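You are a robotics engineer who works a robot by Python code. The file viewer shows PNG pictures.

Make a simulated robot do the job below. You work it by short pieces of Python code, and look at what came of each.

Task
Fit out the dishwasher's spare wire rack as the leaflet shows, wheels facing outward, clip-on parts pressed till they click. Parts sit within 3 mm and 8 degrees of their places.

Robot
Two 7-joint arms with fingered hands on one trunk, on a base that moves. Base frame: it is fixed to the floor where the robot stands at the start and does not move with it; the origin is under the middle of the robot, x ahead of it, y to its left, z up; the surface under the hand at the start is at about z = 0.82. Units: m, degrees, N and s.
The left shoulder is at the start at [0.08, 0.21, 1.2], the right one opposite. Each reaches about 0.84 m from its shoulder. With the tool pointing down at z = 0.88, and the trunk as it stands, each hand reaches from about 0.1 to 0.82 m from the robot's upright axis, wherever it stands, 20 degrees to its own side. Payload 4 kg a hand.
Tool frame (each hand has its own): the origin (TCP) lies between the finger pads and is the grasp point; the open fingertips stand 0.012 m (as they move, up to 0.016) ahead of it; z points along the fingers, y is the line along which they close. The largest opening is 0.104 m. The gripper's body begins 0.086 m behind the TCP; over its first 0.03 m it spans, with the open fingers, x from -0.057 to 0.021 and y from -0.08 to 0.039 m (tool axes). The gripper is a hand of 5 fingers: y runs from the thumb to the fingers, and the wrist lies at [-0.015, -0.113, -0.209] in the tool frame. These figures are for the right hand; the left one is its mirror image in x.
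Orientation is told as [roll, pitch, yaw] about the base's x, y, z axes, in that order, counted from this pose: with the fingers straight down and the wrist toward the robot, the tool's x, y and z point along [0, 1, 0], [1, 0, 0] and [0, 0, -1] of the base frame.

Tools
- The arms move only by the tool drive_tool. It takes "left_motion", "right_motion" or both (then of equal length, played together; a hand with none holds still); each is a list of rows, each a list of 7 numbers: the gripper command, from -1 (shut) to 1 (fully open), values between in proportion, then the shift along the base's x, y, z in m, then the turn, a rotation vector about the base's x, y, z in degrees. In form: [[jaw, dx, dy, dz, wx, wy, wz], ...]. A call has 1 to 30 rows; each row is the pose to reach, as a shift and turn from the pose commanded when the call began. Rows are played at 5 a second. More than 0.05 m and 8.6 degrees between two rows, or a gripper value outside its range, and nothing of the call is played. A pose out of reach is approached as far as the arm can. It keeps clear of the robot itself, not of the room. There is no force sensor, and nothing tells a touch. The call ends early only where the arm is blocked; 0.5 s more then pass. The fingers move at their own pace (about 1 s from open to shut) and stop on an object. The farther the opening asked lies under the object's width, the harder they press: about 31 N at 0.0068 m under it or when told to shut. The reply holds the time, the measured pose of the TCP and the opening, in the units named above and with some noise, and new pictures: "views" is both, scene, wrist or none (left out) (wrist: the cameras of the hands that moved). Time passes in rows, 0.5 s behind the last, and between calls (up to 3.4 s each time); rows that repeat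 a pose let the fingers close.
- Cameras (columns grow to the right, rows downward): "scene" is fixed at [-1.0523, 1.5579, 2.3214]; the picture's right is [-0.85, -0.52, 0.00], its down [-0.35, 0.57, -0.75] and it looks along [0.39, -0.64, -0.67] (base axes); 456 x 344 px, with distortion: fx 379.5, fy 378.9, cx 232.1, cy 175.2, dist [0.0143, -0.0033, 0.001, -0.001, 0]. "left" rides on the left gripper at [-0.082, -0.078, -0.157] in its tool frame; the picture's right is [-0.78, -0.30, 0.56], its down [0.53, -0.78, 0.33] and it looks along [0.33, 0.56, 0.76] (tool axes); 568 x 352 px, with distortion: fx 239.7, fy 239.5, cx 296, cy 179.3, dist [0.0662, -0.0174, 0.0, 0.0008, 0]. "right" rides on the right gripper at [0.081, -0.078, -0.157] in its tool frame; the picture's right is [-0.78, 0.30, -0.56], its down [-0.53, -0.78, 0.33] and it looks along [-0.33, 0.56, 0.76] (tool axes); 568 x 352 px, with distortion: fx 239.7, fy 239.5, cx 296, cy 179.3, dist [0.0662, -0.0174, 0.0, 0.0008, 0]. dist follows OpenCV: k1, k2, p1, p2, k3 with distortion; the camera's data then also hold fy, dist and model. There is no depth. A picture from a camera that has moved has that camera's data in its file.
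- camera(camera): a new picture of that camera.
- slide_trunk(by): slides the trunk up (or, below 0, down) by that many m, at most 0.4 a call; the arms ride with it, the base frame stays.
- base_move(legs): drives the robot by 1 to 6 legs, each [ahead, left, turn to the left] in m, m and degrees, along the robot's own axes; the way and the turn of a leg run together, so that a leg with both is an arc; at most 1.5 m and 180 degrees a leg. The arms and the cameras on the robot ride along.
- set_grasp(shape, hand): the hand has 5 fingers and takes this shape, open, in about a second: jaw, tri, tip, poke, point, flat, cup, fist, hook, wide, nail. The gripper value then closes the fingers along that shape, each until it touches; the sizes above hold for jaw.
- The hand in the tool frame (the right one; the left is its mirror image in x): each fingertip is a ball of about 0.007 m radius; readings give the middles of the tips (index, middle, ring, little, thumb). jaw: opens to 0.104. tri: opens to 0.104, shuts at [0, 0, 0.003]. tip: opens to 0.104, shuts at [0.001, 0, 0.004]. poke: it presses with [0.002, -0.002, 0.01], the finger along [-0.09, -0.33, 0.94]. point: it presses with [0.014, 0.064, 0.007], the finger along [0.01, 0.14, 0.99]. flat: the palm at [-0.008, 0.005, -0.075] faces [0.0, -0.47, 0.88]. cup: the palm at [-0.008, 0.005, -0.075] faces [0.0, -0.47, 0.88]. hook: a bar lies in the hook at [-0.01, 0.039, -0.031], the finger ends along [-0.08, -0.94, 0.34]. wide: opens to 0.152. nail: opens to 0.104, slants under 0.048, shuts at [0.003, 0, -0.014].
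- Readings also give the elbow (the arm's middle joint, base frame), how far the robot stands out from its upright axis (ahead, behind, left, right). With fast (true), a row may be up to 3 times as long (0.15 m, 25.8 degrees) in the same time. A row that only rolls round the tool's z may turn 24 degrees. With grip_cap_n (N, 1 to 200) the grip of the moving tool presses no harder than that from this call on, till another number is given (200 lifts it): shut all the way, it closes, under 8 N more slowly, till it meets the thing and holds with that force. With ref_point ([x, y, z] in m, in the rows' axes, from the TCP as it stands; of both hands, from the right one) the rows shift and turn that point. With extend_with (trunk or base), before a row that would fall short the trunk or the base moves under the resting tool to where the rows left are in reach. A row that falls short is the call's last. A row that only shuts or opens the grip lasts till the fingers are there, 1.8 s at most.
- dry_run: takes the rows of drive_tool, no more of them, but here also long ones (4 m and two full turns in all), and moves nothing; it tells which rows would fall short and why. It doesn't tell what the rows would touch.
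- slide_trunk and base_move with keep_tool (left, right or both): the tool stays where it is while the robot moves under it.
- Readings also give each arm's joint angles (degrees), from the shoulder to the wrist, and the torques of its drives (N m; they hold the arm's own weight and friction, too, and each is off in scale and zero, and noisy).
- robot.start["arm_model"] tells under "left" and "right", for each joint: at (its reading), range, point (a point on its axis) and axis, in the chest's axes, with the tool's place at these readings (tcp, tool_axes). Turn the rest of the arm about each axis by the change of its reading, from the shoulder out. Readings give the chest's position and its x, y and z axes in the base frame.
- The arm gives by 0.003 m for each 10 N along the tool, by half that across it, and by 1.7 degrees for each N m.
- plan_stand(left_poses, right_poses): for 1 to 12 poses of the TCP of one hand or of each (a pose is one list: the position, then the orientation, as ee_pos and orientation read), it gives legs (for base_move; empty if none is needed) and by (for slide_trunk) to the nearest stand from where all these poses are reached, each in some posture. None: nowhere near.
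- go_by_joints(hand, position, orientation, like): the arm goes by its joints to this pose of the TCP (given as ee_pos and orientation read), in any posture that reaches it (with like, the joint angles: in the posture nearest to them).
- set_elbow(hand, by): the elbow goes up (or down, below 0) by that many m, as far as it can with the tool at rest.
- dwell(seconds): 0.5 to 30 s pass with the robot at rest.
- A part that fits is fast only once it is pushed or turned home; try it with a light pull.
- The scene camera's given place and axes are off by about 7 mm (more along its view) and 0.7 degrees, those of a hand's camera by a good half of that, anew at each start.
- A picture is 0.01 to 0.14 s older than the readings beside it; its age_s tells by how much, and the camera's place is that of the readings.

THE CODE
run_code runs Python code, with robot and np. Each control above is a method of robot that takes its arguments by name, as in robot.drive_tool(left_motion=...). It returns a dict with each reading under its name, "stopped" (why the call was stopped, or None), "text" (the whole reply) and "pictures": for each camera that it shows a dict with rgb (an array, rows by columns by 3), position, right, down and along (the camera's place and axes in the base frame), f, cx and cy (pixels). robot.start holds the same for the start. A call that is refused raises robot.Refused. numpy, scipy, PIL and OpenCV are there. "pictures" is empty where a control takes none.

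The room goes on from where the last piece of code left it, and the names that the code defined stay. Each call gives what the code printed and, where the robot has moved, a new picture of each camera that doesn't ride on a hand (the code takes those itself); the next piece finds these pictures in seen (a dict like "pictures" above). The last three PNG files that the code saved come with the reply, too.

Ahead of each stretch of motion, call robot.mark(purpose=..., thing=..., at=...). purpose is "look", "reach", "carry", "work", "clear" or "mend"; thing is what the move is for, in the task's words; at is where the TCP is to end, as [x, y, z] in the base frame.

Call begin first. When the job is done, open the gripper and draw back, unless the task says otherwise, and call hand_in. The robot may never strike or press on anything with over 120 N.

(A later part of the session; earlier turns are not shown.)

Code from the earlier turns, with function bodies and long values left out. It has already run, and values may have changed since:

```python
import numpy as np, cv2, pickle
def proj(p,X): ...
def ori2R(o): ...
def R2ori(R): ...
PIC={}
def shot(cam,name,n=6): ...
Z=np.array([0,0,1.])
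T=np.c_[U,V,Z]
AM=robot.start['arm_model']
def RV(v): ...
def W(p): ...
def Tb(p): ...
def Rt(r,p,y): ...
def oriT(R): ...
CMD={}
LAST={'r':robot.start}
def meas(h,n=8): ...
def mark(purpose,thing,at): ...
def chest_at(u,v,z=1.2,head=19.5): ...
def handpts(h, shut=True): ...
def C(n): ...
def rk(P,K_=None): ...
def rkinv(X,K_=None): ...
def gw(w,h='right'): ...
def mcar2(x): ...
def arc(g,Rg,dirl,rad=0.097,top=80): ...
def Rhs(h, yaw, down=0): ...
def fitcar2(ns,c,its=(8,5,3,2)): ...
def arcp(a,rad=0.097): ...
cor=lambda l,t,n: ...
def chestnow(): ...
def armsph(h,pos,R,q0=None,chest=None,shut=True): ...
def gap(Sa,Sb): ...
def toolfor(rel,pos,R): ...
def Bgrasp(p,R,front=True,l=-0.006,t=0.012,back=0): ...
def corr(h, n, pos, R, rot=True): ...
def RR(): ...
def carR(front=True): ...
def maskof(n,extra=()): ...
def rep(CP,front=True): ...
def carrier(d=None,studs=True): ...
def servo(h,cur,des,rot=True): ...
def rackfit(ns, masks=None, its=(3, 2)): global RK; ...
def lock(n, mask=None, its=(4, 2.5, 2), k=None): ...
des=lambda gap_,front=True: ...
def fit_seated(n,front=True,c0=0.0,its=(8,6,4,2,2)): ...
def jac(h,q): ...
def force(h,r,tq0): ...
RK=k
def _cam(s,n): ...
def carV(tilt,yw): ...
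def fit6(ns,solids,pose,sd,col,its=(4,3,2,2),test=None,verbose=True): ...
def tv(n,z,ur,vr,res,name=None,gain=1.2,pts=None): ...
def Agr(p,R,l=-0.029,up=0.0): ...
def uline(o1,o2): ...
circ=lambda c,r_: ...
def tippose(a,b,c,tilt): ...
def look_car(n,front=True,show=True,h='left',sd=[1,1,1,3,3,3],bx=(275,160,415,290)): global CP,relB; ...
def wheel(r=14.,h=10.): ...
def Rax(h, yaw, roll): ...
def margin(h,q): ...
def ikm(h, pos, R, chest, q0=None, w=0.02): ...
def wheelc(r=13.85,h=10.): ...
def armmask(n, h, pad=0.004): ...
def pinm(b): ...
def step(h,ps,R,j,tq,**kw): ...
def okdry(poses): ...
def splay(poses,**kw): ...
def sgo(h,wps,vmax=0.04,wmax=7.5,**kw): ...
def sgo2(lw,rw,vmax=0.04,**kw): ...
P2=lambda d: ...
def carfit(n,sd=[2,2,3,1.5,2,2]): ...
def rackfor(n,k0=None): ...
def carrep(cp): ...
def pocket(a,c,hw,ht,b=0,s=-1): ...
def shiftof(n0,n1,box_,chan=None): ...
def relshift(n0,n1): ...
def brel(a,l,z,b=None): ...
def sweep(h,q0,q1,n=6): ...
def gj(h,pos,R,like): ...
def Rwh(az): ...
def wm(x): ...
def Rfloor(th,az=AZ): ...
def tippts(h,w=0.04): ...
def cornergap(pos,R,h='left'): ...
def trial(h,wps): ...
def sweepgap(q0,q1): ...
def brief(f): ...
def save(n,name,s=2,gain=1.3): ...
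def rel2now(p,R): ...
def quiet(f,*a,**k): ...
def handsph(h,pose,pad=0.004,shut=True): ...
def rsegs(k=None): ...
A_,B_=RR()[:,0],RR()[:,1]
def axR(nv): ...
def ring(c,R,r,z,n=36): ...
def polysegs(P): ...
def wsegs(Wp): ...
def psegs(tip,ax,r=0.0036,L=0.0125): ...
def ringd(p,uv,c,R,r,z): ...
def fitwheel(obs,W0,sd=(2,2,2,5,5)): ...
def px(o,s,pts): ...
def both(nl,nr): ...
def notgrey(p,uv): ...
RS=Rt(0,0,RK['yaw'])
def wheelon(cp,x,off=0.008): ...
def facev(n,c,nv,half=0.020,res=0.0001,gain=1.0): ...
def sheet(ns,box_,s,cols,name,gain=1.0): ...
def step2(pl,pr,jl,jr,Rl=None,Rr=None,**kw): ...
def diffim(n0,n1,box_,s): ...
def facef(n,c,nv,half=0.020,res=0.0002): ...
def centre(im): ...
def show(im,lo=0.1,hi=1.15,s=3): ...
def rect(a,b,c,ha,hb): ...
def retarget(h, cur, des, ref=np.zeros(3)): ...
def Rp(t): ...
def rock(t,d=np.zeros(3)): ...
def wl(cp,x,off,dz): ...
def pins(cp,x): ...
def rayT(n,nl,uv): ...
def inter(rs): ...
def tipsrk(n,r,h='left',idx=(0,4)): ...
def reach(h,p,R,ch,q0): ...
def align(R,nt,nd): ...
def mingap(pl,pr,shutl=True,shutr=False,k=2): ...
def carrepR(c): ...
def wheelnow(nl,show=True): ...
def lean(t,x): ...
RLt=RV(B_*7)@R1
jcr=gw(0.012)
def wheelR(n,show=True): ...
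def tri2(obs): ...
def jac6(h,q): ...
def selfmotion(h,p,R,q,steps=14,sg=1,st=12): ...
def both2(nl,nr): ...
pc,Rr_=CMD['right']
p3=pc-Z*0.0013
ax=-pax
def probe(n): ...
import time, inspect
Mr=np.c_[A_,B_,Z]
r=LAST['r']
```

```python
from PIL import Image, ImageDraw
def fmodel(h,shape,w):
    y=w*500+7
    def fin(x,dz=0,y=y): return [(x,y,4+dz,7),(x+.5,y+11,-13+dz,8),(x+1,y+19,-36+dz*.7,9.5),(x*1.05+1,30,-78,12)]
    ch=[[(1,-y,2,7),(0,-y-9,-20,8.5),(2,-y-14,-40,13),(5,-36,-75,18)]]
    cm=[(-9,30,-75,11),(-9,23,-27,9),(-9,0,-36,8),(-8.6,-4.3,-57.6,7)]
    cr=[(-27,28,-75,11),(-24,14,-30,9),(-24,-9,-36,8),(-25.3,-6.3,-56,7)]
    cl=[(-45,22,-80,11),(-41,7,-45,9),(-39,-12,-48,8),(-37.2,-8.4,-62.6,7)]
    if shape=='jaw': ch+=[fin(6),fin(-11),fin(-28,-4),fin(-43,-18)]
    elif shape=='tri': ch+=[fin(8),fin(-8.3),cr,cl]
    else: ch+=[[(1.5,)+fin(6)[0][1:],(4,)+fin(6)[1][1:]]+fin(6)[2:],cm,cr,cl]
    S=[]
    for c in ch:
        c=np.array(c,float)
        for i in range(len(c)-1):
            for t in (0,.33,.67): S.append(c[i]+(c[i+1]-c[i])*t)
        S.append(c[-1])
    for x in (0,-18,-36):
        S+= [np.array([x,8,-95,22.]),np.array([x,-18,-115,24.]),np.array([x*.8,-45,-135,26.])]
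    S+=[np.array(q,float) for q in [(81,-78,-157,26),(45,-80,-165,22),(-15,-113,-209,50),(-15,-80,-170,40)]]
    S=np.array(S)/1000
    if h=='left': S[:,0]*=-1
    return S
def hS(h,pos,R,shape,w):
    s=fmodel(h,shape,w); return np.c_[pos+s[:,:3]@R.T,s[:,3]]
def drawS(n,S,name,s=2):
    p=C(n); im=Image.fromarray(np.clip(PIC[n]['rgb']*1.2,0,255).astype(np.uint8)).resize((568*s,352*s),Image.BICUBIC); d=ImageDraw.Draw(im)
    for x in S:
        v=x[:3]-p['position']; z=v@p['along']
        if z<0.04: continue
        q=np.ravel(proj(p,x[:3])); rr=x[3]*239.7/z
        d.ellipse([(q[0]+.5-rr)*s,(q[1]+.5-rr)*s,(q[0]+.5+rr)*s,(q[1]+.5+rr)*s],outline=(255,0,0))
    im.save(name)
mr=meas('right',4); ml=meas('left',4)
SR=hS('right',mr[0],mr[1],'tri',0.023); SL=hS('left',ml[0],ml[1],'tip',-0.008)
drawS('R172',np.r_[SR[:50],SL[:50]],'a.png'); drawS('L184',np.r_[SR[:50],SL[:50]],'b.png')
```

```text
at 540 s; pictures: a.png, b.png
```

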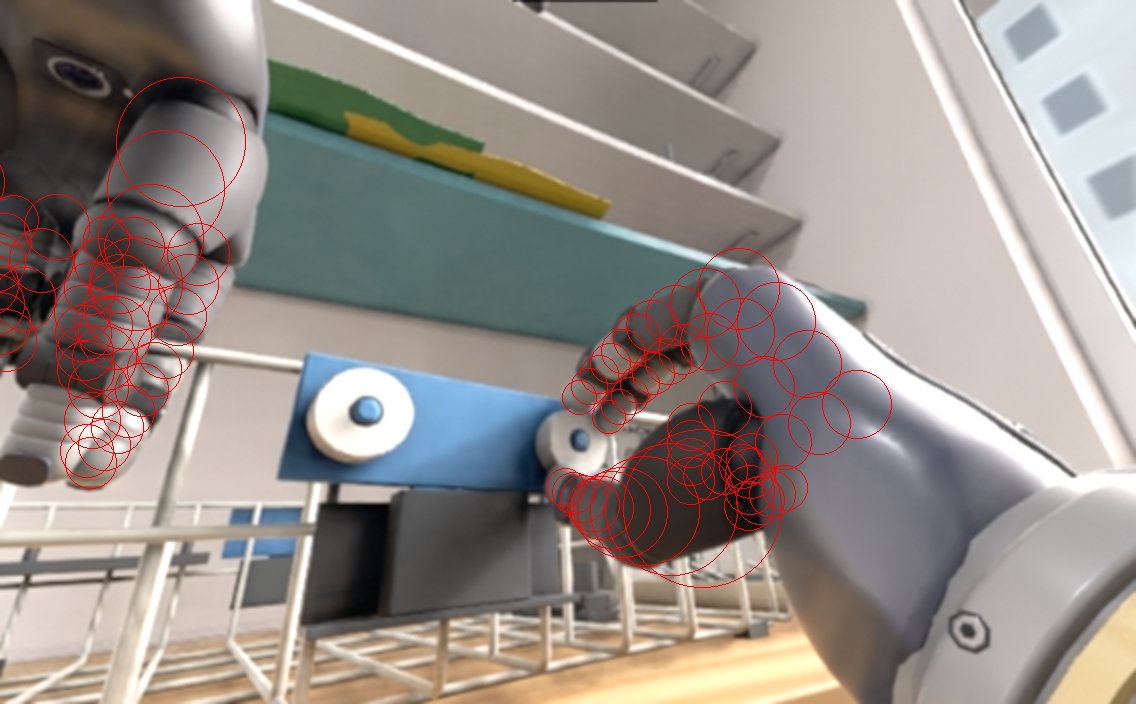

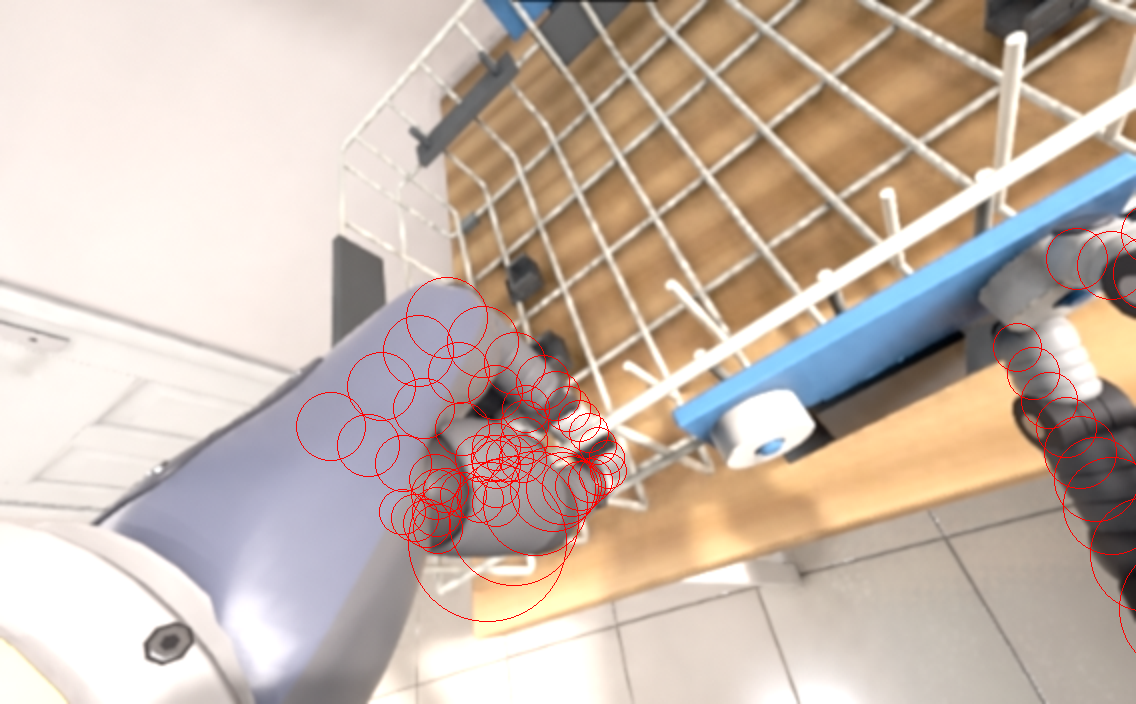

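```python
def boxgap(S,lo,hi):
    P=np.array([Tb(s[:3]) for s in S]); d=np.maximum(np.maximum(np.array(lo)-P,P-np.array(hi)),0)
    return (np.linalg.norm(d,axis=1)-S[:,3]).min()
def roomgap(S):
    P=np.array([Tb(s[:3]) for s in S])
    return dict(wall=(P[:,1]+0.506-S[:,3]).min(),sill=boxgap(S,(-1,-0.6,0.90),(0.576,-0.45,0.927)),shelf=boxgap(S,(0.76,-0.6,1.25),(1.1,1.5,1.6)))
def cylgap(S,u,v,r,z0,z1):
    P=np.array([Tb(s[:3]) for s in S]); dr=np.maximum(np.hypot(P[:,0]-u,P[:,1]-v)-r,0); dz=np.maximum(np.maximum(z0-P[:,2],P[:,2]-z1),0)
    return (np.hypot(dr,dz)-S[:,3]).min()
def Rtilt(psi,th,h='right'):
    R0=Rt(0,0,psi); s=1 if h=='right' else -1
    x0=R0[:,0]*s; z=-np.cos(np.radians(th))*Z-np.sin(np.radians(th))*x0; y=R0[:,1]
    return np.c_[np.cross(y,z),y,z]
for psi in (-45,-30,-15,0,15):
  for th in (15,25,35):
    R=Rtilt(psi,th); p=W([0.594,-0.445,0.8313])-R@np.array([0.001,0,0.003])
    S=hS('right',p,R,'tip',0.042); g=roomgap(S)
    print(psi,th,{k:round(v*1000) for k,v in g.items() if k!='shelf'},'t4',round(cylgap(S,.559,-.412,.006,.82,.8465)*1000),'noz',round(cylgap(S,.515,-.449,.02,.82,.85)*1000),'handle',round(boxgap(S,(.645,-.47,.82),(.755,-.42,.85))*1000),'rim',round(boxgap(S,(.47,-.49,.82),(.85,-.478,.845))*1000))
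def handover(th,phi,yaw9=9):
    # returns left pose in right tool frame
    n=np.array([-np.sin(np.radians(th)),0,-np.cos(np.radians(th))]); cw=np.array([0.001,0,0.003])-n*0.002
    zl=RV(n*phi)@np.array([0,1.,0]); R=np.c_[n,np.cross(zl,n),zl]; R=RV(zl*yaw9)@R
    return cw+n*0.0025-R@np.array([-0.003,0,0.003]),R
for y9 in (9,-9):
    p,R=handover(25,0,y9); n=np.array([-np.sin(np.radians(25)),0,-np.cos(np.radians(25))]); print(y9,(R@np.array([-6,38,0]))@n)
```

```text
-45 15 {'wall': 18, 'sill': -7} t4 1 noz 37 handle 6 rim 2
-45 25 {'wall': 30, 'sill': -3} t4 2 noz 37 handle 1 rim 4
-45 35 {'wall': 34, 'sill': 5} t4 3 noz 37 handle -3 rim 6
-30 15 {'wall': 19, 'sill': -7} t4 1 noz 28 handle 2 rim 12
-30 25 {'wall': 33, 'sill': -5} t4 -1 noz 31 handle -1 rim 12
-30 35 {'wall': 40, 'sill': 3} t4 -3 noz 31 handle -5 rim 12
-15 15 {'wall': 22, 'sill': -4} t4 6 noz 20 handle 0 rim 19
-15 25 {'wall': 33, 'sill': -3} t4 2 noz 22 handle -1 rim 19
-15 35 {'wall': 44, 'sill': 0} t4 -1 noz 25 handle -4 rim 19
0 15 {'wall': 24, 'sill': 1} t4 14 noz 14 handle 1 rim 21
0 25 {'wall': 34, 'sill': 0} t4 9 noz 15 handle 1 rim 26
0 35 {'wall': 45, 'sill': -1} t4 4 noz 16 handle -1 rim 26
15 15 {'wall': 20, 'sill': -1} t4 23 noz 12 handle 5 rim 19
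15 25 {'wall': 36, 'sill': 3} t4 18 noz 11 handle 6 rim 19
15 35 {'wall': 47, 'sill': 0} t4 12 noz 9 handle 7 rim 19
9 -11.870639715099596
-9 0.018379627957946128
at 540 s; pictures: none, as the robot has not moved
```

```python
def best(X,k=6):
    out=[]
    for n in PIC:
        try:
            p=C(n)
        except Exception: continue
        v=X-p['position']; z=v@p['along']
        if z<0.05: continue
        q=np.ravel(proj(p,X)); h_,w_=PIC[n]['rgb'].shape[:2]
        if 10<q[0]<w_-10 and 10<q[1]<h_-10 and z/np.linalg.norm(v)>0.55: out.append((round(np.linalg.norm(v),3),n,q.round().astype(int).tolist()))
    return sorted(out)[:k]
b=best(W([0.594,-0.445,0.83]),14); print(b)
for psi in (0,15,30,45,60):
  for th in (20,30,40,48):
    R=Rtilt(psi,th); p=W([0.594,-0.445,0.8313])-R@np.array([0.001,0,0.003])
    S=hS('right',p,R,'tip',0.040); g=roomgap(S)
    print(psi,th,{k:round(v*1000) for k,v in g.items() if k!='shelf'},'t4',round(cylgap(S,.559,-.412,.006,.82,.8465)*1000),'noz',round(cylgap(S,.515,-.449,.02,.82,.85)*1000),'handle',round(boxgap(S,(.645,-.47,.82),(.755,-.42,.85))*1000),'rim',round(boxgap(S,(.47,-.49,.82),(.85,-.478,.845))*1000))
save(b[0][1],'a.png'); save(b[2][1],'b.png'); save(b[5][1],'c.png')
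```

```text
[(np.float64(0.26), 'R14', [319, 110]), (np.float64(0.269), 'R3', [388, 210]), (np.float64(0.271), 'R10', [345, 123]), (np.float64(0.271), 'R11', [348, 123]), (np.float64(0.276), 'R13', [305, 122]), (np.float64(0.281), 'R15', [300, 120]), (np.float64(0.285), 'R4', [366, 217]), (np.float64(0.297), 'R8', [391, 243]), (np.float64(0.299), 'R8b', [389, 242]), (np.float64(0.304), 'R6', [400, 235]), (np.float64(0.307), 'R2', [347, 220]), (np.float64(0.309), 'R16', [257, 122]), (np.float64(0.31), 'R9', [302, 146]), (np.float64(0.317), 'R7', [380, 237])]
0 20 {'wall': 29, 'sill': 0} t4 12 noz 15 handle 2 rim 24
0 30 {'wall': 40, 'sill': 0} t4 7 noz 16 handle 1 rim 26
0 40 {'wall': 51, 'sill': 2} t4 1 noz 18 handle -1 rim 26
0 48 {'wall': 54, 'sill': 10} t4 -3 noz 19 handle -1 rim 26
15 20 {'wall': 30, 'sill': 4} t4 20 noz 12 handle 6 rim 19
15 30 {'wall': 41, 'sill': 2} t4 15 noz 11 handle 7 rim 19
15 40 {'wall': 48, 'sill': 0} t4 9 noz 9 handle 8 rim 20
15 48 {'wall': 48, 'sill': 6} t4 4 noz 9 handle 9 rim 20
30 20 {'wall': 4, 'sill': -5} t4 29 noz 13 handle 14 rim 13
30 30 {'wall': 34, 'sill': 4} t4 24 noz 9 handle 16 rim 13
30 40 {'wall': 41, 'sill': 0} t4 18 noz 4 handle 17 rim 13
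30 48 {'wall': 41, 'sill': 2} t4 13 noz 0 handle 18 rim 13
45 20 {'wall': -28, 'sill': -17} t4 37 noz 17 handle 23 rim 5
45 30 {'wall': -4, 'sill': -8} t4 31 noz 11 handle 24 rim 7
45 40 {'wall': 19, 'sill': -1} t4 24 noz 4 handle 25 rim 7
45 48 {'wall': 35, 'sill': -1} t4 19 noz -1 handle 25 rim 7
60 20 {'wall': -58, 'sill': -18} t4 32 noz 24 handle 30 rim -1
60 30 {'wall': -41, 'sill': -15} t4 28 noz 17 handle 30 rim 0
60 40 {'wall': -25, 'sill': -14} t4 22 noz 9 handle 30 rim 1
60 48 {'wall': -13, 'sill': -11} t4 18 noz 2 handle 30 rim 2
at 540 s; pictures: a.png, b.png, c.png
```

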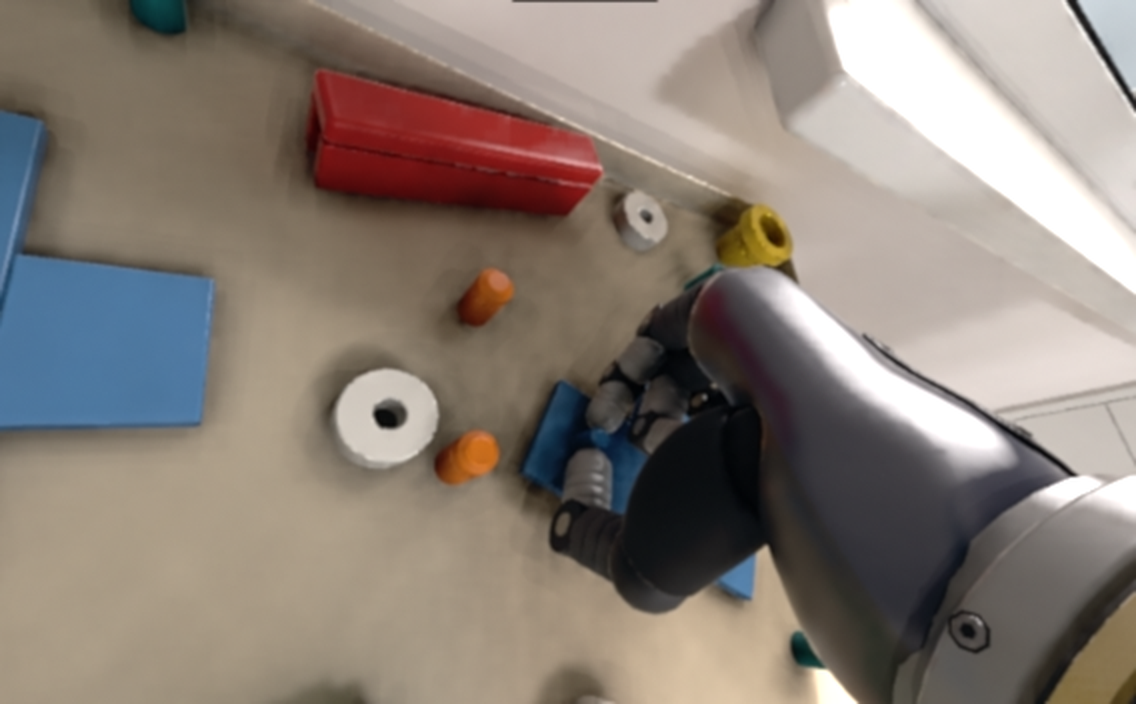

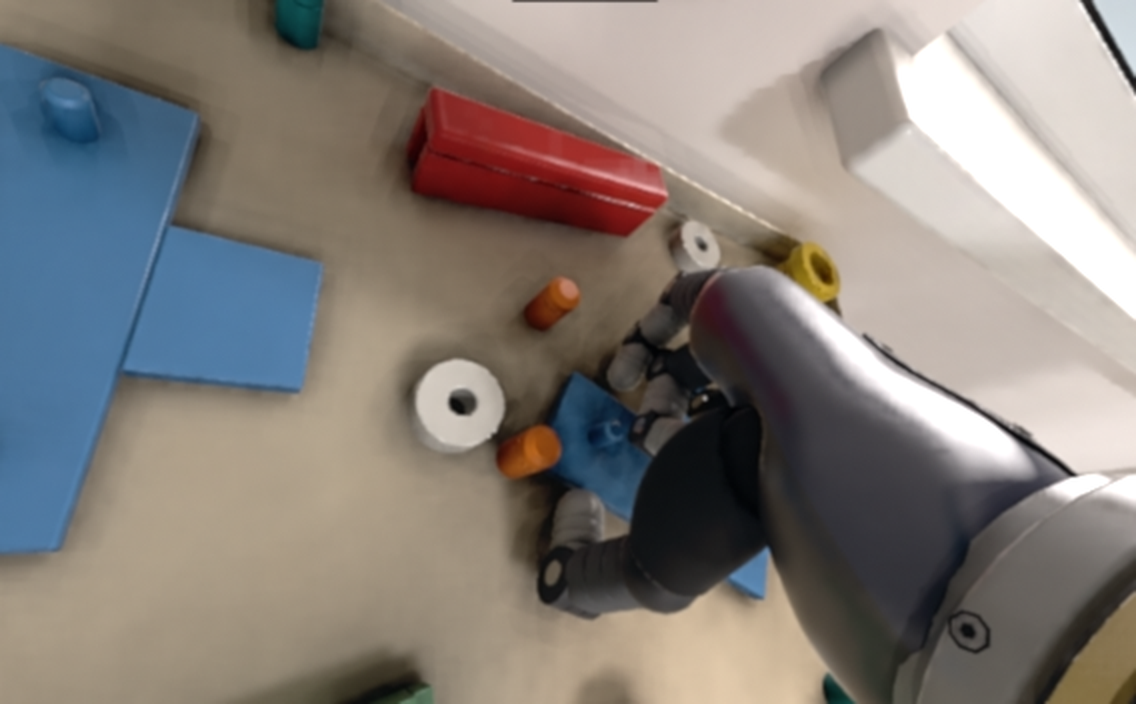

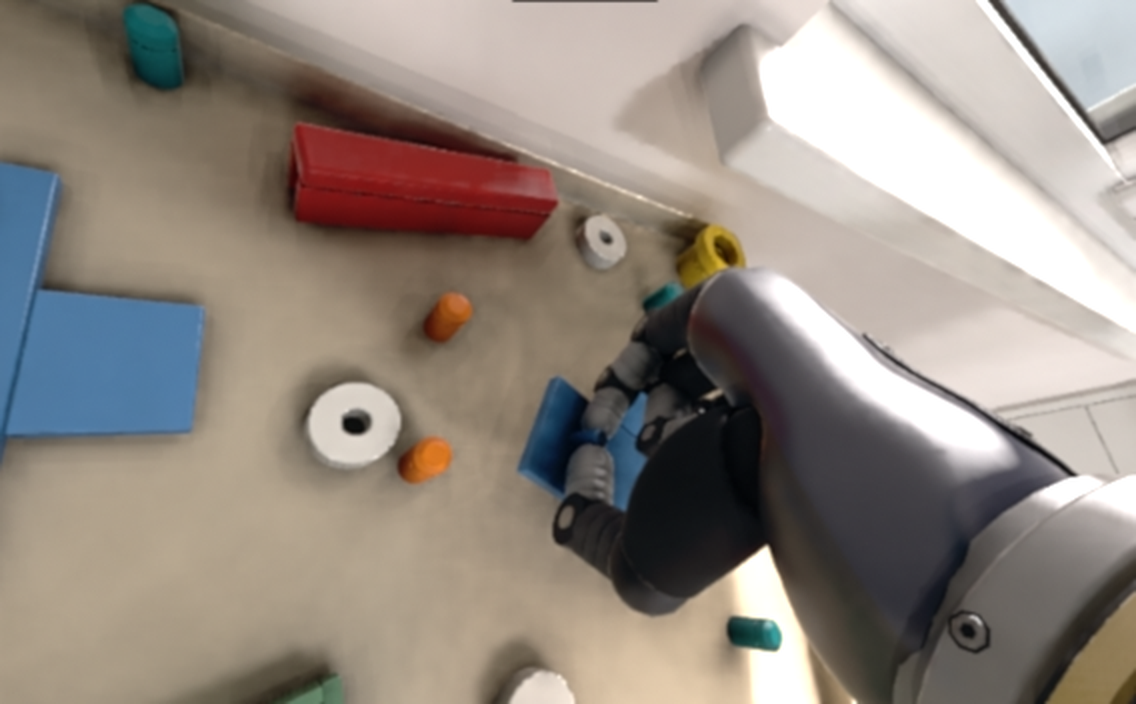

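```python
def hov(th,phi,giver='right'):
    # taker pose in giver's tool frame; th>0: giver's index side lowered
    n=np.array([-np.sin(np.radians(th)),0,-np.cos(np.radians(th))]); cw=np.array([0.001,0,0.003])-n*0.002
    zl=RV(n*phi)@np.array([0,1.,0]); R=np.c_[n,np.cross(zl,n),zl]; R=RV(-zl*9)@R
    p=cw+n*0.0025-R@np.array([-0.003,0,0.003])
    if giver=='left':
        Mx=np.diag([-1,1,1.]); p=Mx@p; R=Mx@R@Mx
    return p,R
for th in (-28,-20,0,22):
    o=[]
    for phi in (-30,-15,0,15,30,150,165,180,195,210):
        p,R=hov(th,phi); G=hS('right',np.zeros(3),np.eye(3),'tip',0.026)
        g=min(gap(G,hS('left',p,R,'jaw',w))[0] for w in (0.024,0.044))
        g2=min(gap(G,hS('left',p-R[:,2]*d,R,'jaw',0.044))[0] for d in (0.01,0.02,0.03,0.045))
        g3=min(gap(hS('right',np.array([0,0,-d]),np.eye(3),'tip',0.036),hS('left',p,R,'jaw',0.024))[0] for d in (0,0.01,0.02,0.03))
        o.append((phi,round(g*1000),round(g2*1000),round(g3*1000)))
    print(th,o)
for psi in (-30,-15,0,15):
  for th in (15,22,30):
    R0=Rt(0,0,psi); z=-np.cos(np.radians(th))*Z-np.sin(np.radians(th))*R0[:,0]; R=np.c_[np.cross(R0[:,1],z),R0[:,1],z]
    p=W([0.594,-0.445,0.8313])-R@np.array([-0.001,0,0.003])
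    S=hS('left',p,R,'tip',0.040); g=roomgap(S)
    print(psi,th,{k:round(v*1000) for k,v in g.items() if k!='shelf'},'t4',round(cylgap(S,.559,-.412,.006,.82,.8465)*1000),'noz',round(cylgap(S,.515,-.449,.02,.82,.85)*1000),'handle',round(boxgap(S,(.645,-.47,.82),(.755,-.42,.85))*1000),'rim',round(boxgap(S,(.47,-.49,.82),(.85,-.478,.845))*1000))
print(AM['left']['range'],AM['right']['range'])
```

```text
-28 [(-30, -19, -15, -14), (-15, -19, -18, -18), (0, -21, -19, -21), (15, -13, -14, -12), (30, -14, -15, -12), (150, 1, 0, 1), (165, 1, 3, 1), (180, 3, 4, 5), (195, 5, 7, 4), (210, -1, 3, -2)]
-20 [(-30, -17, -16, -18), (-15, -19, -18, -18), (0, -17, -16, -15), (15, -12, -8, -10), (30, -13, -12, -13), (150, -3, -4, -4), (165, 5, 5, 6), (180, 8, 9, 8), (195, 5, 9, 5), (210, 0, 4, -1)]
0 [(-30, -16, -13, -16), (-15, -11, -6, -7), (0, -13, -10, -8), (15, -12, -11, -11), (30, -14, -12, -14), (150, -13, -14, -14), (165, -11, -10, -11), (180, -3, -2, -1), (195, 6, 8, 6), (210, 1, 5, -1)]
22 [(-30, -3, 1, -3), (-15, -4, 3, -4), (0, -6, 4, -6), (15, -6, 3, -6), (30, -7, 3, -7), (150, -14, -13, -13), (165, -16, -14, -17), (180, -14, -12, -16), (195, -9, -9, -9), (210, -4, -3, -6)]
-30 15 {'wall': 32, 'sill': 19} t4 0 noz 30 handle 7 rim 7
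-30 22 {'wall': 29, 'sill': 30} t4 1 noz 36 handle 8 rim 3
-30 30 {'wall': 25, 'sill': 41} t4 7 noz 40 handle -1 rim -1
-15 15 {'wall': 21, 'sill': 24} t4 3 noz 38 handle 10 rim -1
-15 22 {'wall': 27, 'sill': 31} t4 2 noz 36 handle 8 rim 2
-15 30 {'wall': 34, 'sill': 37} t4 1 noz 35 handle 3 rim 6
0 15 {'wall': 25, 'sill': 14} t4 3 noz 23 handle 4 rim 15
0 22 {'wall': 19, 'sill': 10} t4 11 noz 15 handle 3 rim 26
0 30 {'wall': 17, 'sill': 6} t4 1 noz 9 handle 8 rim 17
15 15 {'wall': -50, 'sill': -18} t4 5 noz 19 handle 23 rim 1
15 22 {'wall': -102, 'sill': -24} t4 5 noz 2 handle 43 rim -7
15 30 {'wall': -150, 'sill': -24} t4 -4 noz 5 handle 29 rim -7
[[-107.0, 107.0], [-66.0, 124.0], [-147.0, 147.0], [2.0, 147.0], [-164.0, 164.0], [-115.0, 115.0], [-172.0, 172.0]] [[-107.0, 107.0], [-66.0, 124.0], [-147.0, 147.0], [2.0, 147.0], [-164.0, 164.0], [-115.0, 115.0], [-172.0, 172.0]]
at 540 s; pictures: none, as the robot has not moved
```

```python
R0=Rt(0,0,15); th=30
z=-np.cos(np.radians(th))*Z-np.sin(np.radians(th))*R0[:,0]; R=np.c_[np.cross(R0[:,1],z),R0[:,1],z]
print((T.T@R0).round(2),(T.T@R).round(2),Z)
p=W([0.594,-0.445,0.8313]); S=hS('left',p,R,'tip',0.04); P=np.array([Tb(s[:3]) for s in S]); i=np.argmin(P[:,1]-S[:,3]); print(P[i],fmodel('left','tip',0.04)[i],roomgap(S))
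p,R=hov(22,0); print(p,R.round(2))
for w in (0.024,0.044):
    g,i,j=gap(hS('right',np.zeros(3),np.eye(3),'tip',0.026),hS('left',p,R,'jaw',w)); print(g,fmodel('right','tip',0.026)[i]*1000,fmodel('left','jaw',w)[j]*1000)
```

```text
[[-0.36 -0.93  0.  ]
 [-0.93  0.36  0.  ]
 [ 0.    0.   -1.  ]] [[-0.31 -0.93  0.18]
 [-0.81  0.36  0.47]
 [-0.5   0.   -0.87]] [0. 0. 1.]
[ 0.6573898  -0.5951823   1.00479931] [ 0.015 -0.113 -0.209  0.05 ] {'wall': np.float64(-0.13918229835491386), 'sill': np.float64(-0.022), 'shelf': np.float64(0.2158048749816101)}
[ 0.00013784 -0.003      -0.0003867 ] [[-0.22 -0.97  0.  ]
 [ 0.    0.    1.  ]
 [-0.97  0.22  0.  ]]
-0.006 [-24.  -9. -36.   8.] [ 43.  19. -14.   7.]
-0.002 [-39. -12. -48.   8.] [ 43.  29. -14.   7.]
at 540 s; pictures: none, as the robot has not moved
```

```python
import dis,types
brief(ori2R)
R0=np.array([[0,1,0],[1,0,0],[0,0,-1.]]); print(Rt(0,0,0).round(2), R2ori(CMD['left'][1]))
def gl(code):
    s={i.argval for i in dis.get_instructions(code) if i.opname=='LOAD_GLOBAL'}
    for c in code.co_consts:
        if isinstance(c,types.CodeType): s|=gl(c)
    return s
use={}
for k_,v_ in list(globals().items()):
    if isinstance(v_,types.FunctionType) and v_.__globals__ is globals():
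        for n_ in gl(v_.__code__):
            if n_ in globals() and not isinstance(globals()[n_],(types.FunctionType,types.ModuleType,type)): use.setdefault(n_,[]).append(k_)
print({k_:(v_[:3] if len(v_)<4 else len(v_)) for k_,v_ in use.items()})
```

```text
ori2R : Rot from_euler 'xyz' o True ('degrees',) call3 as_matrix|self call0 R0 @ RET

[[-0.33  0.94  0.  ]
 [ 0.94  0.33  0.  ]
 [ 0.    0.   -1.  ]] [ 0.          0.         26.54525025]
{'R0': ['ori2R', 'R2ori'], 'robot': 8, 'PIC': 15, 'T': 21, 'AM': 4, 'CAMR': ['campose', 'toolof'], 'CAMP': ['campose', 'toolof'], 'CMD': 10, 'JAW': ['path', 'play'], 'LAST': 15, 'LP0': ['leafpt', 'score'], 'LUP': 4, 'V': 6, 'LN': ['score'], 'MOUNT': 4, 'DP': 9, 'RK': 11, '_I': ['rackpts', 'ridges'], '_t': ['rackpts'], 'ISC': ['sedges'], 'CD': ['carrier', 'mcar', 'mcar2'], 'OPEN': ['gw'], 'Z': 12, 'U': ['hole', 'tv'], 'RKEYS': ['rdict', 'rshape'], 'PT': ['calib'], 'RPICS': ['calib'], 'OBS': ['calib'], 'RPOSE': ['calib'], 'SIL': ['calib'], 'RSH0': ['calib'], 'SILX': ['calib'], 'g': ['arcp'], 'cR': ['arcp'], 'Rg': ['arcp'], 'PK': ['des', 'look_car', 'fit_seated'], 'relB': ['look_car', 'tippose'], 'CP': ['look_car'], 'B_': 4, 'RS': ['Rp'], 'e2': ['circ'], 'e1': ['circ'], 'WC': ['wm'], 'ch': ['sweep', 'sweepgap'], 'p0': ['P2'], 'A_': ['P2'], 'cp': ['carfit'], 'CB': ['relshift'], 'PB': ['relshift'], 'chF': ['rel2now'], 'cn': ['rel2now'], 'tqR': ['step2'], 'tqL': ['step2'], 'pS': ['rock'], 'piv': ['rock'], 'ptip': ['wheelnow', 'wheelR'], 'relW': ['wheelnow', 'lean'], 'Rc_': ['lean'], 'pax': ['lean'], 'wc': ['lean'], 'jc': ['lean'], 'relR': ['wheelR'], 'LASTDP': ['both2'], 'names_': ['probe']}
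at 540 s; pictures: none, as the robot has not moved
```

```python
_SAFE={k_:globals()[k_] for k_ in ['R0','T','AM','CAMR','CAMP','V','U','Z','MOUNT','_I','_t','ISC','CD','OPEN','RKEYS','PIC','CMD','JAW','LAST','DP']}
_SAFE.update({k_:v_ for k_,v_ in globals().items() if isinstance(v_,types.FunctionType) and not k_.startswith('_')})
def chk():
    bad=[k for k,v in _SAFE.items() if globals()[k] is not v and not (isinstance(v,types.FunctionType) and isinstance(globals()[k],types.FunctionType))]
    for k in bad: globals()[k]=_SAFE[k]
    if bad: print('restored',bad)
def Rlean(psi,th):
    Q=Rt(0,0,psi); z=-np.cos(np.radians(th))*Z-np.sin(np.radians(th))*Q[:,0]; return np.c_[np.cross(Q[:,1],z),Q[:,1],z]
def pickgaps(h,R,p,w=0.04):
    S=hS(h,p,R,'tip',w); g=roomgap(S)
    return {**{k:round(v*1000) for k,v in g.items() if k!='shelf'},'t4':round(cylgap(S,.559,-.412,.006,.82,.8465)*1000),'noz':round(cylgap(S,.515,-.449,.02,.82,.85)*1000),'handle':round(boxgap(S,(.645,-.47,.82),(.755,-.42,.85))*1000),'rim':round(boxgap(S,(.47,-.49,.82),(.85,-.478,.845))*1000),'o4':round(cylgap(S,.683,-.377,.006,.82,.8465)*1000)}
def _t1():
  for psi in (-15,0,10,20,30):
    for th in (15,22,30):
      R=Rlean(psi,th); print(psi,th,pickgaps('left',R,W([0.594,-0.445,0.8313])-R@np.array([-0.001,0,0.003])))
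  for shp in ('jaw','tip'):
   for th in (-35,-22,35,45):
    o=[]
    for phi in ((150,165,180,195,210) if th<0 else (-15,0,15,30,40)):
        p,R=hov(th,phi); G=hS('right',np.zeros(3),np.eye(3),'tip',0.026)
        g=min(gap(G,hS('left',p,R,shp,w))[0] for w in (0.024,0.044))
        g2=min(gap(G,hS('left',p-R[:,2]*d,R,shp,0.044))[0] for d in (0.01,0.02,0.03,0.045))
        o.append((phi,round(g*1000),round(g2*1000)))
    print(shp,th,o)
_t1()
```

```text
-15 15 {'wall': 21, 'sill': 12, 't4': 5, 'noz': 21, 'handle': 4, 'rim': 16, 'o4': 57}
-15 22 {'wall': 41, 'sill': 20, 't4': 2, 'noz': 23, 'handle': 3, 'rim': 18, 'o4': 50}
-15 30 {'wall': 46, 'sill': 29, 't4': -1, 'noz': 25, 'handle': 2, 'rim': 18, 'o4': 42}
0 15 {'wall': -1, 'sill': 3, 't4': 13, 'noz': 15, 'handle': 3, 'rim': 25, 'o4': 65}
0 22 {'wall': 21, 'sill': 11, 't4': 10, 'noz': 16, 'handle': 3, 'rim': 25, 'o4': 60}
0 30 {'wall': 46, 'sill': 21, 't4': 6, 'noz': 16, 'handle': 3, 'rim': 25, 'o4': 56}
10 15 {'wall': -14, 'sill': -3, 't4': 13, 'noz': 13, 'handle': 4, 'rim': 22, 'o4': 60}
10 22 {'wall': 7, 'sill': 5, 't4': 10, 'noz': 13, 'handle': 4, 'rim': 22, 'o4': 57}
10 30 {'wall': 32, 'sill': 14, 't4': 7, 'noz': 12, 'handle': 4, 'rim': 22, 'o4': 53}
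20 15 {'wall': -25, 'sill': -10, 't4': 11, 'noz': 13, 'handle': 6, 'rim': 17, 'o4': 57}
20 22 {'wall': -5, 'sill': -2, 't4': 6, 'noz': 12, 'handle': 7, 'rim': 17, 'o4': 54}
20 30 {'wall': 18, 'sill': 7, 't4': 1, 'noz': 10, 'handle': 8, 'rim': 17, 'o4': 52}
30 15 {'wall': -35, 'sill': -17, 't4': 9, 'noz': 15, 'handle': 9, 'rim': 13, 'o4': 55}
30 22 {'wall': -16, 'sill': -9, 't4': 4, 'noz': 12, 'handle': 10, 'rim': 13, 'o4': 54}
30 30 {'wall': 5, 'sill': 0, 't4': -2, 'noz': 9, 'handle': 12, 'rim': 13, 'o4': 53}
jaw -35 [(150, -4, -1), (165, -3, -2), (180, -1, 1), (195, 2, 5), (210, -2, 2)]
jaw -22 [(150, -1, -3), (165, 5, 6), (180, 7, 8), (195, 5, 9), (210, -1, 4)]
jaw 35 [(-15, -1, 11), (0, 1, 11), (15, 2, 6), (30, -3, 2), (40, -5, 0)]
jaw 45 [(-15, 5, 11), (0, 5, 8), (15, 0, 3), (30, -4, 1), (40, -6, -1)]
tip -35 [(150, -13, -12), (165, -14, -9), (180, -13, -4), (195, -5, 3), (210, -2, 2)]
tip -22 [(150, -14, -10), (165, -14, -9), (180, -13, -6), (195, -9, 0), (210, -1, 4)]
tip 35 [(-15, -15, -8), (0, -9, -1), (15, 0, 6), (30, -3, 2), (40, -5, 0)]
tip 45 [(-15, -16, -9), (0, -6, 2), (15, 0, 3), (30, -4, 1), (40, -6, -1)]
at 540 s; pictures: none, as the robot has not moved
```

```python
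from scipy.spatial.transform import Rotation as Rot
RNG=np.array(AM['left']['range'],float)
def jm(q): return float(np.min(np.minimum(q-RNG[:,0],RNG[:,1]-q)))
def iks(h,pos,R,chs,seeds):
    out=[]
    for s in seeds:
        q,e,P=ikm(h,pos,R,chs,np.array(s,float))
        if e<2e-3 and not any(np.abs(q-o[0]).max()<15 for o in out): out.append((q,e,P))
    return out
qLn=np.array(LAST['r']['left_joint angles']); qRn=np.array(LAST['r']['right_joint angles'])
print(ikm('left',*CMD['left'],chestnow())[:2])
mir=np.array([-1,1,-1,1,-1,1,-1.])
Rw4=Rlean(0,23); pw4=W([0.594,-0.445,0.8313])-Rw4@np.array([-0.001,0,0.003])
def _t():
  for (u,v,hd) in [(0.1,-0.1,-20),(0.14,-0.02,-35),(0.05,-0.1,-20),(0.1,-0.05,-30),(0.14,-0.1,-10),(0.14,0.05,-40)]:
    chs=chest_at(u,v,1.2,19.5+hd)
    for q,e,P in iks('left',pw4,Rw4,chs,[qLn,[0,30,0,60,0,-30,0],[-20,40,-60,60,60,-60,0]]):
        print((u,v,hd),q.round(0),round(jm(q)),'elbow',Tb(P[3]).round(2))
  # rear pose for the right
  Rm=np.c_[A_,B_,Z]@np.array([[-1,0,0],[0,.966,.259],[0,.259,-.966]]).T.T
  print(np.linalg.det(Rm))
  for (u,v,hd) in [(0.165,0.25,40),(0.165,0.3,30),(0.165,0.35,30),(0.165,0.3,45)]:
    chs=chest_at(u,v,1.2,19.5+hd)
    for bb in (-0.04,0.04):
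      for q,e,P in iks('right',rk(np.array([0.215,bb,0.089])),Rm,chs,[qLn*mir,[0,30,0,60,0,-30,0],[20,40,60,60,-60,-60,0]]):
        print((u,v,hd),bb,q.round(0),round(jm(q)),'elbow',Tb(P[3]).round(2))
_t()
```

```text
(array([ 38.92164543,  59.38237272, -79.04118273,  84.78042463,  30.39645969, -72.25299948,  50.86565208]), np.float64(0.0037898676523014075))
1.000237
at 540 s; pictures: none, as the robot has not moved
```

```python
def iks(h,pos,R,chs,seeds):
    out=[]
    for s in seeds:
        q,e,P=ikm(h,pos,R,chs,np.array(s,float))
        q,e,P=ikm(h,pos,R,chs,q,w=0.004)
        if e<2e-3 and not any(np.abs(q-o[0]).max()<15 for o in out): out.append((q,e,P))
    return out
_t()
```

```text
(0.1, -0.1, -20) [-47.  42.  14.  55. -31. -60.  69.] 53 elbow [ 0.31 -0.1   0.97]
(0.1, -0.05, -30) [-48.  46.  29.  53. -42. -57.  68.] 51 elbow [ 0.3  -0.11  0.98]
1.000237
at 540 s; pictures: none, as the robot has not moved
```

```python
def orth(R):
    u_,s_,vt_=np.linalg.svd(R); return u_@vt_
Mr=np.c_[A_,B_,Z]
def _t():
  Rm=orth(Mr@np.array([[-1,0,0],[0,.966,.259],[0,.259,-.966]]))
  print(oriT(Rm),oriT(RLt))
  for (u,v,hd) in [(0.165,0.25,40),(0.165,0.3,30),(0.165,0.35,30),(0.165,0.3,45),(0.165,0.4,30)]:
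    chs=chest_at(u,v,1.2,19.5+hd)
    for bb in (-0.04,0.04):
        q,e,P=ikm('right',rk(np.array([0.2,bb,0.089])),Rm,chs,np.array([20,40,60,60,-60,-60,0.]),w=0.005)
        print((u,v,hd),bb,q.round(0),round(e,4),'elbow',Tb(P[3]).round(2),'sh',Tb(P[1]).round(2),'wr',Tb(P[5]).round(2))
  chs=chest_at(0.165,0.375,1.2,-6.5)
  q,e,P=ikm('left',rk(np.array([0.2,0.04,0.089])),RLt,chs,np.array([-20,40,-60,60,60,-60,0.]),w=0.005)
  print(q.round(0),round(e,4),'elbow',Tb(P[3]).round(2),'sh',Tb(P[1]).round(2),'wr',Tb(P[5]).round(2))
  for n in PIC:
    if n in('L170','L172','L175','L178'): print(n,PIC[n].get('left_joint angles'),PIC[n].get('chest position'),rkinv(PIC[n]['left_ee_pos']).round(3))
_t(); print(list(PIC['L178'].keys()))
```

```text
[  0. -15.  97.] [ -0.2 -15.  -81.8]
(0.165, 0.25, 40) -0.04 [ 40.  65.   1.  26.  51. -96. -94.] 0.0273 elbow [0.62 0.14 1.06] sh [0.36 0.14 1.2 ] wr [0.92 0.14 1.08]
(0.165, 0.25, 40) 0.04 [ 35.  64. -14.  29.  64. -88. -86.] 0.1419 elbow [0.62 0.15 1.05] sh [0.36 0.14 1.2 ] wr [0.91 0.22 1.08]
(0.165, 0.3, 30) -0.04 [  32.   76.  -13.    5.   64.  -91. -102.] 0.3674 elbow [0.62 0.14 1.11] sh [0.34 0.16 1.2 ] wr [0.92 0.14 1.08]
(0.165, 0.3, 30) 0.04 [ 23.  72.  10.  14.  42. -89. -95.] 0.119 elbow [0.61 0.19 1.09] sh [0.34 0.16 1.2 ] wr [0.91 0.22 1.08]
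(0.165, 0.35, 30) -0.04 [  37.   78.  -13.    2.   63.  -94. -107.] 1.438 elbow [0.62 0.17 1.12] sh [0.34 0.21 1.2 ] wr [0.92 0.14 1.08]
(0.165, 0.35, 30) 0.04 [ 29.  70.   0.  16.  51. -93. -96.] 0.1748 elbow [0.61 0.21 1.08] sh [0.34 0.21 1.2 ] wr [0.91 0.22 1.08]
(0.165, 0.3, 45) -0.04 [  50.   64.    9.   29.   43. -104.  -98.] 0.0702 elbow [0.63 0.19 1.05] sh [0.37 0.2  1.2 ] wr [0.92 0.14 1.08]
(0.165, 0.3, 45) 0.04 [ 44.  59.   0.  37.  52. -98. -89.] 0.0247 elbow [0.62 0.21 1.03] sh [0.37 0.2  1.2 ] wr [0.91 0.22 1.08]
(0.165, 0.4, 30) -0.04 [  42.   78.  -14.    2.   63.  -96. -110.] 5.9905 elbow [0.62 0.19 1.12] sh [0.34 0.26 1.2 ] wr [0.91 0.14 1.08]
(0.165, 0.4, 30) 0.04 [ 35.  71. -11.  15.  61. -95. -99.] 0.1045 elbow [0.61 0.23 1.08] sh [0.34 0.26 1.2 ] wr [0.91 0.22 1.08]
[ 36.  61. -27.  36.  74. -82. -78.] 0.0366 elbow [0.57 0.58 1.04] sh [0.33 0.53 1.2 ] wr [0.87 0.54 1.08]
Traceback (most recent call last):
  File "code323", line 17, in <module>
    _t(); print(list(PIC['L178'].keys()))
    ~~^^
  File "code323", line 16, in _t
    if n in('L170','L172','L175','L178'): print(n,PIC[n].get('left_joint angles'),PIC[n].get('chest position'),rkinv(PIC[n]['left_ee_pos']).round(3))
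                                                                                                                     ~~~~~~^^^^^^^^^^^^^^^
KeyError: 'left_ee_pos'
at 540 s; pictures: none, as the robot has not moved
```

```python
def ik1(h,pos,R,chs,s):
    q,e,P=ikm(h,pos,R,chs,np.array(s,float),w=0.01); return q,e,P
def _t():
  t0=time.time(); out=[]
  chs=chest_at(0.1,-0.07,1.2,19.5-20)
  qL0=ik1('left',pw4,Rw4,chs,[-47,42,14,55,-31,-60,69])[0]; print(qL0.round(0))
  qR0=np.array([40,65,1,26,51,-96,-94.])
  ph,Rh=hov(-22,184,'left')
  rs=Rot.random(400,random_state=1).as_matrix()
  for RL in rs:
    if (Rot.from_matrix(RL@Rw4.T).magnitude()>np.radians(150)): continue
    RRr=RL@Rh
    wl_=T.T@RL@np.array([0.015,-0.113,-0.209]); wr_=T.T@RRr@np.array([-0.015,-0.113,-0.209])
    if wl_[1]<wr_[1]-0.1 or wl_[0]>0.08 or wr_[0]>0.08: continue
    for pos in ([0.56,-0.15,1.02],):
        p=W(pos); ql,el,PL=ik1('left',p,RL,chs,qL0)
        if el>0.3: continue
        for sd in (qR0,qRn):
            qr,er,PR=ik1('right',p+RL@ph,RRr,chs,sd)
            if er<0.3: out.append((min(jm(ql),jm(qr)),RL,ql,qr,wl_,wr_,Tb(PL[3]),Tb(PR[3]))); break
    if time.time()-t0>50: break
  out.sort(key=lambda o:-o[0]); return out
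HO=_t(); print(len(HO))
for o in HO[:14]: print(round(o[0]),oriT(o[1]),o[2].round(0),o[3].round(0),'wl',o[4].round(2),'wr',o[5].round(2),'el',o[6].round(2),o[7].round(2))
```

```text
[-48.  48.  14.  46. -34. -57.  72.]
39
42 [ 151.2   46.2 -102.3] [-36.  -6.  47. 105.  93. -69. 120.] [-64.  15.  56.  70. 119. -62.   7.] wl [-0.07  0.22 -0.04] wr [-0.13 -0.14 -0.15] el [0.21 0.13 0.9 ] [ 0.14 -0.24  0.91]
39 [ 150.9   52.5 -103.5] [-35.  -3.  49. 108.  85. -75. 125.] [-68.  17.  61.  66. 125. -65.   3.] wl [-0.06  0.23 -0.02] wr [-0.13 -0.12 -0.16] el [0.22 0.11 0.9 ] [ 0.14 -0.22  0.91]
31 [162.8  51.6 -82. ] [-23. -13.  27. 112.  87. -51. 114.] [-45.  25.  45.  52. 116. -84.   6.] wl [-0.11  0.21 -0.03] wr [-0.08 -0.14 -0.17] el [0.18 0.15 0.91] [ 0.2  -0.23  0.92]
30 [145.1  58.  -98.8] [-22.  -8.  30. 117.  72. -64. 136.] [-61.  19.  55.  61. 123. -71.  12.] wl [-0.1   0.22  0.01] wr [-0.12 -0.12 -0.17] el [0.19 0.13 0.91] [ 0.16 -0.22  0.91]
24 [-169.8   53.5  -91.4] [ 38.  16. -26.  88.  96. -91.  96.] [-60.  33.  73.  44. 119. -90. -31.] wl [ 0.03  0.23 -0.03] wr [-0.09 -0.09 -0.2 ] el [0.3  0.13 0.91] [ 0.21 -0.18  0.95]
23 [ 88.5 -34.6 -55.5] [ -33.    5.  -21.   96. -105.  -74.   24.] [  6.  87. -81.  57. 106. -92.  79.] wl [-0.23 -0.03 -0.05] wr [ 0.04 -0.12  0.2 ] el [0.25 0.1  0.9 ] [ 0.36 -0.44  1.18]
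23 [  90.9   -4.6 -107. ] [-67. -28.  42. 124.  29.  -8. -97.] [ 20.  39. -45.  96.  69. -81. 122.] wl [-0.17  0.17  0.  ] wr [-0.1  -0.19  0.11] el [0.22 0.25 0.94] [ 0.23 -0.42  0.96]
23 [ 94.8   2.3 -95.5] [-38. -20.  10. 124. -24. -14. -68.] [ 18.  39. -41.  85.  81. -83. 102.] wl [-0.2   0.13  0.  ] wr [-0.06 -0.21  0.08] el [0.18 0.2  0.92] [ 0.23 -0.41  0.96]
21 [  57.5  -10.3 -132.7] [  26.   19.  -15.  113.   73.  -91. -107.] [-65. 101. 110. 103. 126.  94. -97.] wl [-0.03  0.21  0.1 ] wr [-0.12 -0.16  0.13] el [0.32 0.11 0.91] [ 0.29 -0.07  1.27]
21 [ 85.1 -21.2 -94.5] [-21. -20.  -2. 123. -36.  -4. -36.] [ 14.  58. -51.  83.  76. -94. 123.] wl [-0.2   0.13 -0.01] wr [-0.04 -0.16  0.17] el [0.15 0.18 0.93] [ 0.3  -0.45  1.03]
21 [  52.7   24.1 -115.3] [ 31.  39. -55. 125.  33. -94. -73.] [  33.   77. -115.   80.    7.   48.  -97.] wl [-0.12  0.11  0.17] wr [-0.07 -0.23 -0.  ] el [0.42 0.15 0.96] [ 0.26 -0.54  1.14]
21 [  79.4  -28.2 -161.2] [ 40.  23. -31.  85. -68.  94.  44.] [  10.   75.  -76.  105.   55.  -89. -133.] wl [ 0.05  0.23 -0.01] wr [-0.14 -0.03  0.19] el [0.33 0.14 0.92] [ 0.34 -0.46  1.12]
20 [ 83.2  -4.8 -89.6] [-24. -15.  -6. 127. -28. -28. -58.] [ 16.  53. -49.  76.  89. -90. 110.] wl [-0.21  0.11  0.03] wr [-0.02 -0.21  0.11] el [0.18 0.17 0.92] [ 0.28 -0.44  1.01]
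20 [ 82.4  -3.9 -88. ] [-10. -14. -19. 127. -28. -30. -61.] [ 16.  54. -50.  74.  91. -90. 108.] wl [-0.21  0.11  0.03] wr [-0.01 -0.21  0.11] el [0.17 0.15 0.91] [ 0.28 -0.45  1.01]
at 540 s; pictures: none, as the robot has not moved
```

```python
from scipy.optimize import minimize
def armS(P):
    return np.array([np.r_[P[3]+(P[5]-P[3])*t,0.05] for t in np.linspace(0,1,6)]+[np.r_[P[1]+(P[3]-P[1])*t,0.055] for t in (0.4,0.65,0.9)])
def tablegap(S,top=0.85): return boxgap(S,(0.466,-0.5,0.6),(1.07,0.53,top))
chH=chest_at(0.1,-0.05,1.2,19.5-20)
qL0=ik1('left',pw4,Rw4,chH,[-47,42,14,55,-31,-60,69])[0]
def hoeval(RL,pos,ql,qr,phi=184):
    ph,Rh=hov(-22,phi,'left'); p=W(pos)
    ql,el,PL=ik1('left',p,RL,chH,ql); qr,er,PR=ik1('right',p+RL@ph,RL@Rh,chH,qr)
    SL=np.r_[hS('left',p,RL,'tip',.026),armS(PL)]; SR=np.r_[hS('right',p+RL@ph,RL@Rh,'jaw',.044),armS(PR)]
    g=min(tablegap(SL),tablegap(SR),min(roomgap(SL).values()),min(roomgap(SR).values()),gap(SL[-9:],SR)[0],gap(SL,SR[-9:])[0])
    return ql,qr,max(el,er),g
def _t():
  rng=np.random.default_rng(0); res=[]
  qR1=np.array([40,65,1,26,51,-96,-94.])
  for k in (0,2,6,10):
    RL,ql,qr=HO[k][1:4]; pos=np.array([0.56,-0.15,1.04]); bestc=1e9
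    for it in range(130):
        s=1.0 if it<80 else 0.5
        R_=RV(rng.normal(0,9*s,3))@RL if it else RL; p_=np.clip(pos+rng.normal(0,0.02*s,3)*(it>0),[0.53,-0.35,0.9],[0.7,-0.03,1.15])
        a,b,e,g=hoeval(R_,p_,ql,qr)
        c=np.linalg.norm(a-qL0)+np.linalg.norm(b-qR1)+0.5*np.linalg.norm(b-qRn)+20*max(0,25-min(jm(a),jm(b)))+1e4*max(0,0.035-g)+300*max(0,e-0.2)+400*(p_[2]-0.9)
        if c<bestc: bestc,RL,pos,ql,qr,bg=c,R_,p_,a,b,g
    print(k,round(bestc),oriT(RL),oriT(RL@hov(-22,184,'left')[1]),pos.round(3),ql.round(0),qr.round(0),round(bg,3)); res.append((RL,pos,ql,qr))
  return res
t0=time.time(); HO2=_t(); print(qL0.round(0),time.time()-t0)
```

```text
0 457 [-175.7   25.6  -72.7] [115.  -17.3  13.4] [ 0.639 -0.152  1.106] [-26.  18.  40.  83. 105. -70.  83.] [-18.  50.  20.  34. 105. -88.  -9.] 0.044
2 470 [-169.8   36.8  -75.1] [127.4 -20.8   3.8] [ 0.632 -0.142  1.112] [ 14.  18.  -3.  88. 102. -72.  94.] [-30.  46.  38.  38. 107. -87. -14.] 0.04
6 531 [130.   33.7 -89. ] [130.9  27.5  27.2] [ 0.662 -0.135  1.019] [  70.   46. -112.  103.  -88.  -18.   -9.] [-15.  42.  10.  39.  97. -78.  35.] 0.036
10 642 [ 25.5  62.5 169.6] [-158.9   13.    42.9] [ 0.559 -0.268  1.068] [  14.   91.  -79.   98.   70.  -81. -107.] [ -30.    1.   16.   86.  -32.   47. -114.] 0.035
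[-48.  52.  14.  38. -37. -55.  76.] 221.64415311813354
at 540 s; pictures: none, as the robot has not moved
```

```python
chk()
pLb=rk(np.array([-0.1765,0.100,0.085])); RLb=CMD['left'][1]
mark('clear','front right wheel and rack rim',p3-ax*0.06)
jo=gw(0.035); jl=gw(0.034,'left')
rr=[(p3+ax*0.0125,Rr_,jcr),(p3+ax*0.012,Rr_,jo),(p3+ax*0.012,Rr_,jo),(p3+ax*0.010,Rr_,jo),(p3+ax*0.003,Rr_,jo),(p3-ax*0.012,Rr_,jo),(p3-ax*0.035,Rr_,jo),(p3-ax*0.06,Rr_,jo),(p3-ax*0.08,Rr_,jo),(p3-ax*0.09,Rr_,jo)]
cs=[0.073,0.083,0.086,0.086,0.087,0.095,0.115,0.14,0.16,0.17]
ll=[(rk(np.array([-0.1765,0.100,c])),RLb,-1 if i<1 else jl) for i,c in enumerate(cs)]
r=splay({'left':ll,'right':rr})
probe('R173') if False else shot('right','R173'); shot('left','L185')
save('R173','a.png'); save('L185','b.png')
```

```text
restored ['_t']
t 543.6 stopped None base [-0.1623, 0.1709, 19.6] chest [-0.159, 0.1713, 1.2019]
  left uvz [0.499  0.3887 0.9923] ori [-0.3  0.   6.8] err [ 1.9 -1.1  1.9] [-0.3 -0.  -0.2] w 0.0334 elb [0.197 0.595 1.072] 
    q [34.5, 66.5, -64.2, 89.8, 36.1, -88.2, 45.9] tq [-1.77, 14.19, 4.58, 1.65, -0.69, 0.41, 0.02]
  right uvz [0.3862 0.2348 0.9055] ori [ 92.9 -65.  -87.4] err [ 0.4 -2.4  2.1] [-0.1  0.1 -0. ] w 0.0357 elb [-0.007  0.249  1.033] 
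    q [-85.1, 52.4, 134.6, 54.6, 122.4, -89.6, -159.9] tq [0.69, 12.01, -4.64, 1.19, -0.31, -0.92, 0.18]
at 544 s; pictures: scene, a.png, b.png
```

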